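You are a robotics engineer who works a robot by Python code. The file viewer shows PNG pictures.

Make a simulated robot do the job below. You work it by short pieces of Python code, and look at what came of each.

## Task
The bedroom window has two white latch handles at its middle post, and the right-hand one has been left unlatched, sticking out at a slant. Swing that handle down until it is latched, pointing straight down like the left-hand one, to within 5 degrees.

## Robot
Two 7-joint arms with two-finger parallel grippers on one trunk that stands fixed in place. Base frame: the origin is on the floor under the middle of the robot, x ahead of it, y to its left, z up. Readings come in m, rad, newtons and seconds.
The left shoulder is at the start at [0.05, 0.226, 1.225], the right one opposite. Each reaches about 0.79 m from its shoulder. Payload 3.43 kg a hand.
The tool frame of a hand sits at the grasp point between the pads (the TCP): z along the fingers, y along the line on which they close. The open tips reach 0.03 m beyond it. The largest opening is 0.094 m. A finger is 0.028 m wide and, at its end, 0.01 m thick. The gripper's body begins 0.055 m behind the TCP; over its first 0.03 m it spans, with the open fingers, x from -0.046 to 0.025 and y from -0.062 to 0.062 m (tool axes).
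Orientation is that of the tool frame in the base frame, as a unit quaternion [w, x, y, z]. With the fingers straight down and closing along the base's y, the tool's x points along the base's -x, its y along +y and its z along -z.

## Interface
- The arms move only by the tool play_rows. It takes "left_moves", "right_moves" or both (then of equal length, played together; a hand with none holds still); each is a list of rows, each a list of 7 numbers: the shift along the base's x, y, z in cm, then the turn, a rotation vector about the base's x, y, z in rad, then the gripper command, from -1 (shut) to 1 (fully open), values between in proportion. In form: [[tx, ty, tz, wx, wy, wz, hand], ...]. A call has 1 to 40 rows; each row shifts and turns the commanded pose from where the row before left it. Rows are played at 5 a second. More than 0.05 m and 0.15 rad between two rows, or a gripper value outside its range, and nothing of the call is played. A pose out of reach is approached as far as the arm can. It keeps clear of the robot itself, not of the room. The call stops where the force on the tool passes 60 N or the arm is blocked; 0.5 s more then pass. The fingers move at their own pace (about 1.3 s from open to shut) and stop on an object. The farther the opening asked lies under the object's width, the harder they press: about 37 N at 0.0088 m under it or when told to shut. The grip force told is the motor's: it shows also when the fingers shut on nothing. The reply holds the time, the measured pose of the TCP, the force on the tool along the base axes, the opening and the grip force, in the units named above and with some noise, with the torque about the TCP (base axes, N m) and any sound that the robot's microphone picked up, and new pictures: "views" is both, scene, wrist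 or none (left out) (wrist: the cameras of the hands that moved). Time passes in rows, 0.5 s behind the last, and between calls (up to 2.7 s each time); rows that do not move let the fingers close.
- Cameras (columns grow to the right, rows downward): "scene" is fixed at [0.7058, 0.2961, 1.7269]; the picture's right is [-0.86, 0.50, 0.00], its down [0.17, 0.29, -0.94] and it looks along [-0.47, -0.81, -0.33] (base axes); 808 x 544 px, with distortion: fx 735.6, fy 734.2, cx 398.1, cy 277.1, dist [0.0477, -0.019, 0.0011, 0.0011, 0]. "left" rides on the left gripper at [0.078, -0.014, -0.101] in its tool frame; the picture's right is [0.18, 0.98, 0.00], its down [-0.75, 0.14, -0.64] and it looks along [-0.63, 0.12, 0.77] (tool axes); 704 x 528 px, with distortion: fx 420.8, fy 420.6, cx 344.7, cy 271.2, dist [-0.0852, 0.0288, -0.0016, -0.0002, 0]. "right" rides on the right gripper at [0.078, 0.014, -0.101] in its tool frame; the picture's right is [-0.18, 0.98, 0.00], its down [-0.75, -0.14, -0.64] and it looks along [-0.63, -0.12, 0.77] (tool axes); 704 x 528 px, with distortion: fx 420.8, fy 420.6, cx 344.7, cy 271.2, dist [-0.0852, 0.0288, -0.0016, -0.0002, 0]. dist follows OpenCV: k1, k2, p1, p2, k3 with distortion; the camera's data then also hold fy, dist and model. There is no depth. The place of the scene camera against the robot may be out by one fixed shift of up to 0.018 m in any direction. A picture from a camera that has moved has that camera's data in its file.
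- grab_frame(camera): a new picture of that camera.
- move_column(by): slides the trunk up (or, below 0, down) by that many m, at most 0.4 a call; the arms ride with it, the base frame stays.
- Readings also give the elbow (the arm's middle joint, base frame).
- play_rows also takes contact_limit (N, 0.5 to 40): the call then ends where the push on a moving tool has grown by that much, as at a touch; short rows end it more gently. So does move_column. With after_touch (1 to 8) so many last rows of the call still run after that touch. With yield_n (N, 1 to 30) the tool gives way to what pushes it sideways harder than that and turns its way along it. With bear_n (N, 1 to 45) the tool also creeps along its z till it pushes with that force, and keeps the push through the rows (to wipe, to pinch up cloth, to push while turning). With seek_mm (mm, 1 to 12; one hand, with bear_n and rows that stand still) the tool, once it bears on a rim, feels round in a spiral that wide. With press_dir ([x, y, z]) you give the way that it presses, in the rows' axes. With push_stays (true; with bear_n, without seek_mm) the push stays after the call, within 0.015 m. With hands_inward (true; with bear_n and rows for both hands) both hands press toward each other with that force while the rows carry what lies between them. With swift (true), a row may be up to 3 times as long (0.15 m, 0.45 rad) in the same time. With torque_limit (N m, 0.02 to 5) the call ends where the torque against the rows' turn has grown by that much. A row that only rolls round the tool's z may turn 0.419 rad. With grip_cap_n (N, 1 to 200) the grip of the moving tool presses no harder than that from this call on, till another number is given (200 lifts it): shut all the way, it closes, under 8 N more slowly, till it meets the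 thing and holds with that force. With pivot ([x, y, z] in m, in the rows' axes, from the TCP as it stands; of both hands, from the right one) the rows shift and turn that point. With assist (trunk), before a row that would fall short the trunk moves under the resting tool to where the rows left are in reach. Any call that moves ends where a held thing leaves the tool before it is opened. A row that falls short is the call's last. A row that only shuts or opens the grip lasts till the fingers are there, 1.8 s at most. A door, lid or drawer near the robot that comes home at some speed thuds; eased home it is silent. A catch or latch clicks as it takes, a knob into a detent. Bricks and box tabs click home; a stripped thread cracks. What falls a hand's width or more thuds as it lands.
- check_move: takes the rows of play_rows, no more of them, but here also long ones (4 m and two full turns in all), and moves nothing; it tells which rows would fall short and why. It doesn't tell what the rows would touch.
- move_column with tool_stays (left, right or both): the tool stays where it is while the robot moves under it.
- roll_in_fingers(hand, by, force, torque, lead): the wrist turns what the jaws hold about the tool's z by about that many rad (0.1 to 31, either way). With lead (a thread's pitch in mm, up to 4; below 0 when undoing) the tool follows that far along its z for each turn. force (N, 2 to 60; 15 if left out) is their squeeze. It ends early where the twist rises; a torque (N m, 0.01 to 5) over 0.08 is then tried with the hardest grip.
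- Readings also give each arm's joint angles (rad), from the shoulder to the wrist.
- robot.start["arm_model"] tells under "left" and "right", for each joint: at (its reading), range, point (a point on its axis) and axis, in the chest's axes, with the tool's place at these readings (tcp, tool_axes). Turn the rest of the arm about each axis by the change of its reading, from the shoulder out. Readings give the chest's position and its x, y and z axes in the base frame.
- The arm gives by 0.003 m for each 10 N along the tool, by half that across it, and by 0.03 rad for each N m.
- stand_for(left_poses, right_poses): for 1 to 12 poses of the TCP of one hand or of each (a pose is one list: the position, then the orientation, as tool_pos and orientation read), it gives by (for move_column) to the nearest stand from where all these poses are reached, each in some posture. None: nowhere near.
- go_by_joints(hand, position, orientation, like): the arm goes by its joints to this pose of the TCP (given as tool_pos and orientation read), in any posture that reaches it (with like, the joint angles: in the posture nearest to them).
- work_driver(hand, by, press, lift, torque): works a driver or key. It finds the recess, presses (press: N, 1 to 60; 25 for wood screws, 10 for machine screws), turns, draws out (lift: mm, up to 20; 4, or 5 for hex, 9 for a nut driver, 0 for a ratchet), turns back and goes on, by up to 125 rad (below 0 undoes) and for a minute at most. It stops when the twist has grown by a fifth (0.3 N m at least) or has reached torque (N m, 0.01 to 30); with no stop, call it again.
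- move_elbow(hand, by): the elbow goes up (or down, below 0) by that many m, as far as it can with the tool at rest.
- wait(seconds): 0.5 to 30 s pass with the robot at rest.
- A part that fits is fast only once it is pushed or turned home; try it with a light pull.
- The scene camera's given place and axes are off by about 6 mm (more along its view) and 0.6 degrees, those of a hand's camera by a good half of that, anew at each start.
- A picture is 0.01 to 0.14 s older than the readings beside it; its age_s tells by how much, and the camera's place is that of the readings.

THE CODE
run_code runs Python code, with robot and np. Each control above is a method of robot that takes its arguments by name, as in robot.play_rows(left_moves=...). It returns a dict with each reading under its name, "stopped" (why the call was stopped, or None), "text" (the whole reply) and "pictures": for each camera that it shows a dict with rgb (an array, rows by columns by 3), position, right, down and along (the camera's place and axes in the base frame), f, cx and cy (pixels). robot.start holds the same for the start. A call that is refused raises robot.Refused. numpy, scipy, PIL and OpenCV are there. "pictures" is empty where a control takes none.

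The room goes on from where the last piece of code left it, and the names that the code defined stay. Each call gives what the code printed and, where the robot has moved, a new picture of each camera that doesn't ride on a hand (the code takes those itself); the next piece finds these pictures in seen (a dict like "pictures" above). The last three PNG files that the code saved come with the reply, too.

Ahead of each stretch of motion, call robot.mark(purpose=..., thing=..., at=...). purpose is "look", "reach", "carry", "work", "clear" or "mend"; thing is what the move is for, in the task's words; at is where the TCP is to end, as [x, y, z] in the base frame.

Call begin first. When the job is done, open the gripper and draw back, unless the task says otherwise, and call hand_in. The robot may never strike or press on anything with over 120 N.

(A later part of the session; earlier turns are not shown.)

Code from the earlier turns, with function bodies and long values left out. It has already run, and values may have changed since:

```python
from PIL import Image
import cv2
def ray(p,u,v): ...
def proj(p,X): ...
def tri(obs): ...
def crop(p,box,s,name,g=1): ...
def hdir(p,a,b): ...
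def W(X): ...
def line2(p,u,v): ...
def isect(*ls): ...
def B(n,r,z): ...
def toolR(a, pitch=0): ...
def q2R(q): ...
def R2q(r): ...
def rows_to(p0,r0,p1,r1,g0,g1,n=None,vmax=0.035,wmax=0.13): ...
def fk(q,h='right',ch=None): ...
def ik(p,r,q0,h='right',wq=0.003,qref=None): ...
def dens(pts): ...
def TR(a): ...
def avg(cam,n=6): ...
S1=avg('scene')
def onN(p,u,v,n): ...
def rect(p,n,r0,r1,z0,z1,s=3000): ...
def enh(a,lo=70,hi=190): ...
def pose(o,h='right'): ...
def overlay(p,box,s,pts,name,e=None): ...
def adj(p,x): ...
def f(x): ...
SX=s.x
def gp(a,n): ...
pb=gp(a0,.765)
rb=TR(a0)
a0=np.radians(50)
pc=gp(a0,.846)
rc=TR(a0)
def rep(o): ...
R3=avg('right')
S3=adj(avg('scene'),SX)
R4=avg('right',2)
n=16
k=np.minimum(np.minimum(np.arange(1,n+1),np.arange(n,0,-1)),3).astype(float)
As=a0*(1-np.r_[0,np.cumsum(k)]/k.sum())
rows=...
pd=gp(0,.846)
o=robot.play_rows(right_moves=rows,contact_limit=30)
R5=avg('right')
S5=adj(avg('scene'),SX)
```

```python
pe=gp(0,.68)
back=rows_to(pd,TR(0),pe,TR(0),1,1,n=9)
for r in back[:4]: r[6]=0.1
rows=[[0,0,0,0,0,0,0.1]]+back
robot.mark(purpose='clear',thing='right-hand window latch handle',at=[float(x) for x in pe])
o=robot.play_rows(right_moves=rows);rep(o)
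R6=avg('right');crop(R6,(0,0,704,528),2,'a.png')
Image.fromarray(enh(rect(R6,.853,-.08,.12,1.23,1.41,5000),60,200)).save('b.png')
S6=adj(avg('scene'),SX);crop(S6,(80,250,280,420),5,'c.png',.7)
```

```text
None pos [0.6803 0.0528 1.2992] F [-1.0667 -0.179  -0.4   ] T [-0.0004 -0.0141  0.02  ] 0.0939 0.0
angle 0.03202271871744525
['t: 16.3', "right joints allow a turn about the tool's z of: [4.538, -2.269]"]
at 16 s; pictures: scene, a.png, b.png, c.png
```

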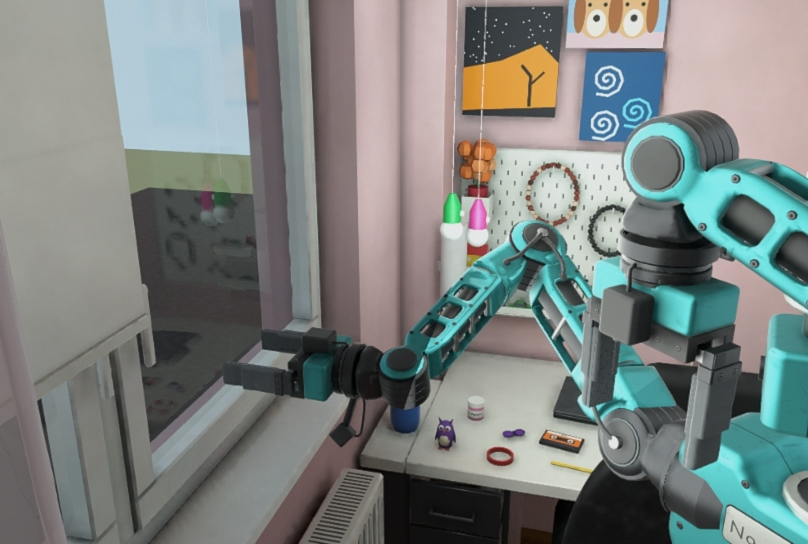

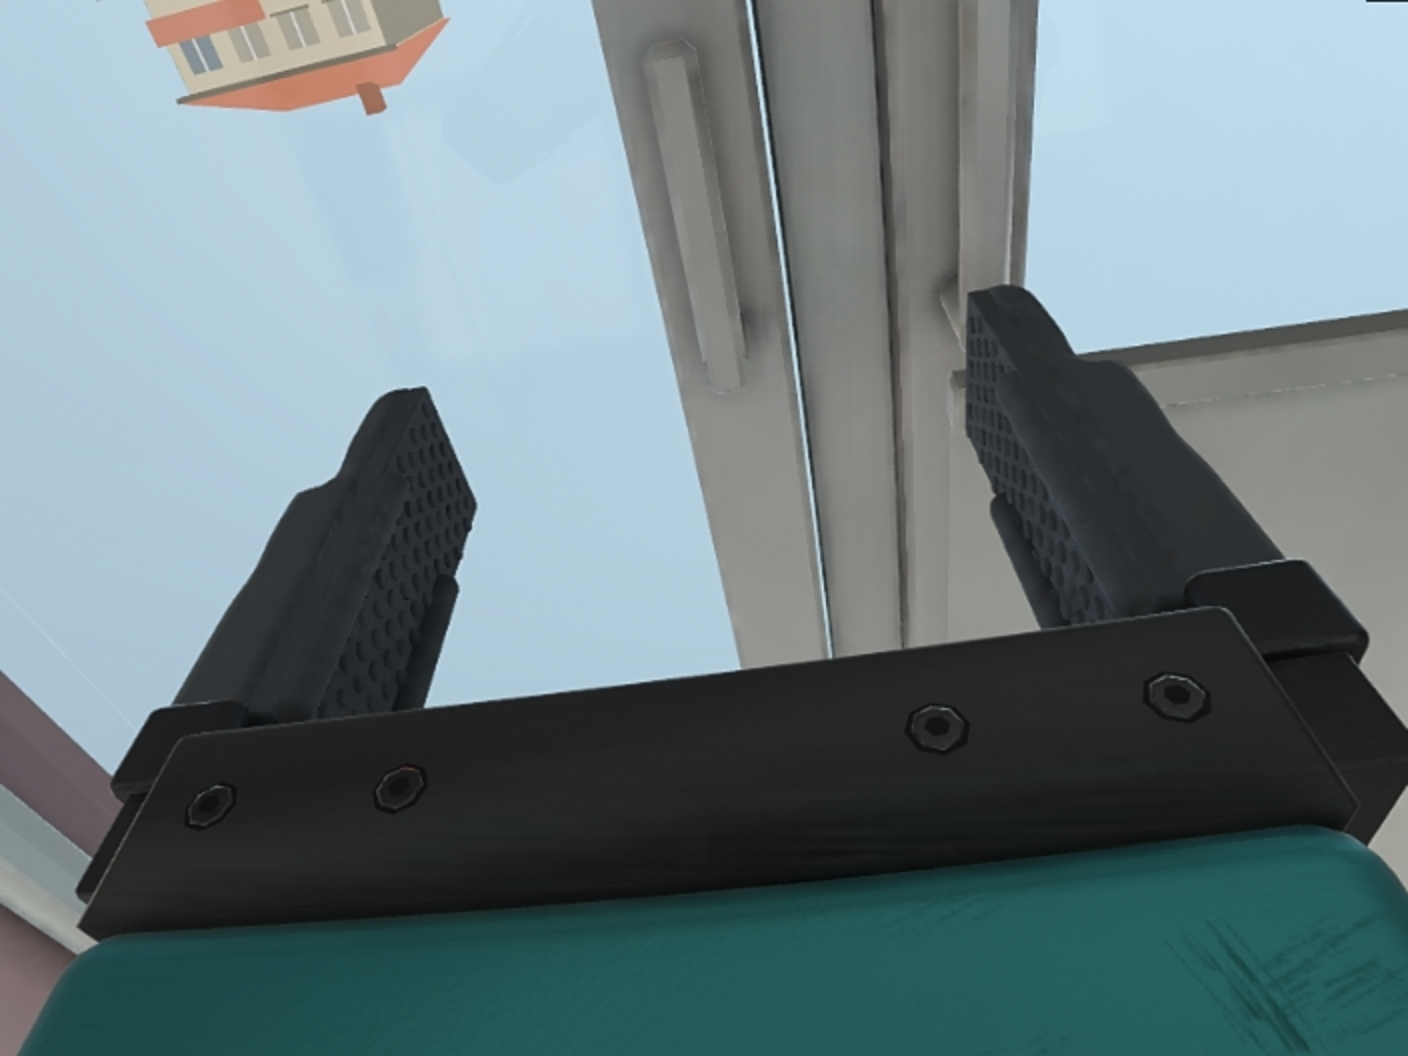

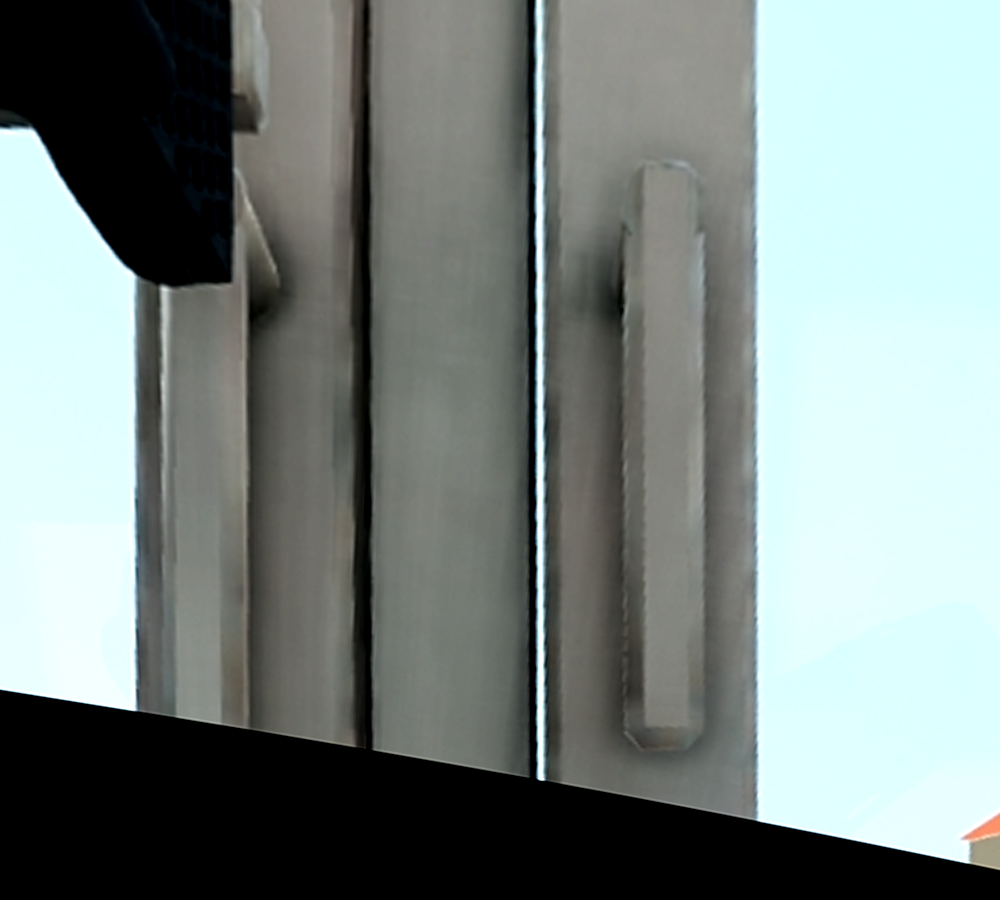

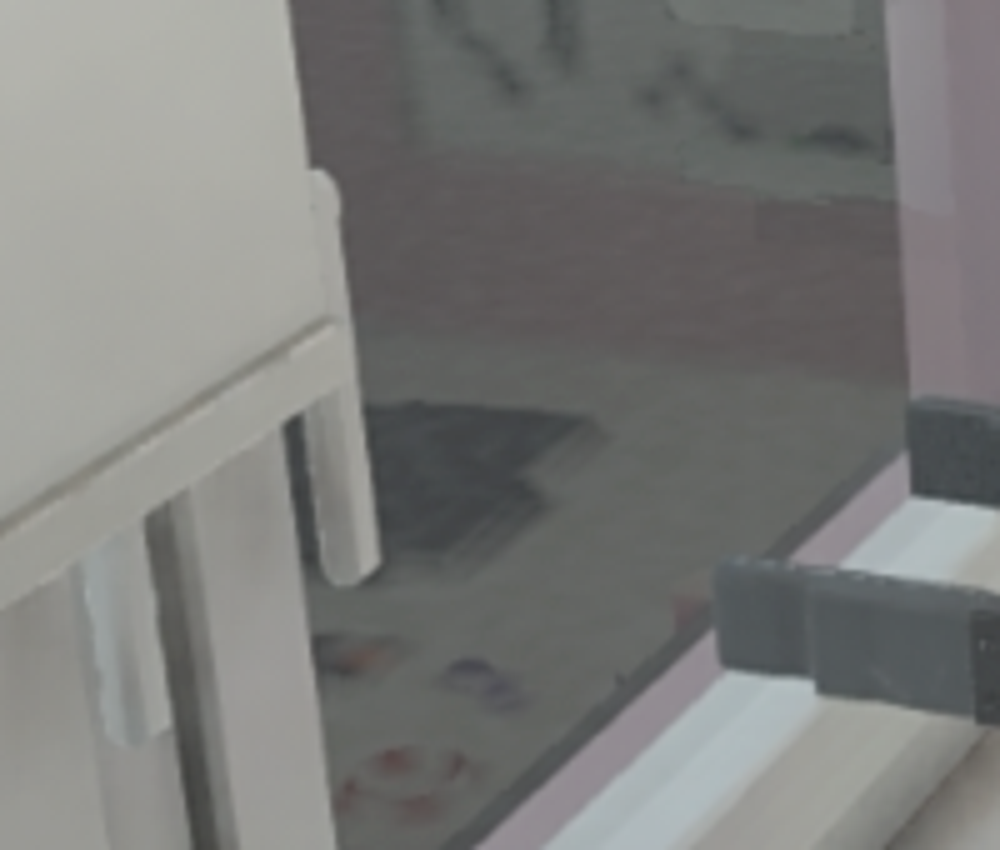

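```python
d=np.abs(S6['rgb'].astype(float)-S1['rgb']).mean(2)
Image.fromarray(np.clip(d*6,0,255).astype(np.uint8)).resize((1212,816)).save('a.png')
g=lambda p:cv2.cvtColor(p['rgb'][400:540,60:200],cv2.COLOR_RGB2GRAY).astype(np.float32)
print(cv2.phaseCorrelate(g(S1),g(S6),cv2.createHanningWindow((140,140),cv2.CV_32F)))
t=onN(R6,728/2,388/2,.853);b=onN(R6,670/2,58/2,.853);print(t,b,np.degrees(np.arctan2(b[1]-t[1],t[2]-b[2])))
```

```text
((-0.017598714813118477, 0.06675038531054156), 0.9881052016568037)
[0.853  0.0531 1.3762] [0.853  0.0524 1.2648] -0.32639260486457133
at 16 s; pictures: a.png
```

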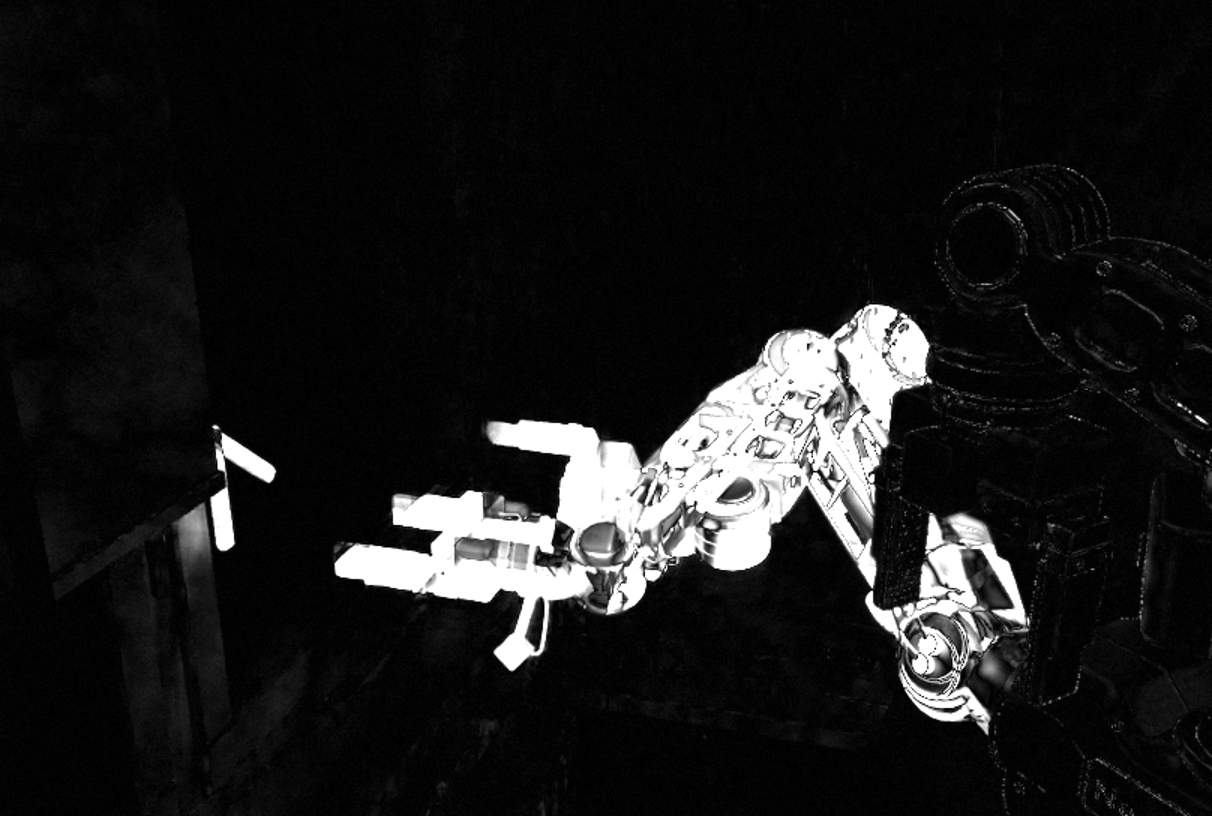

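Request:
hand_in()

```text
Handed in.
```

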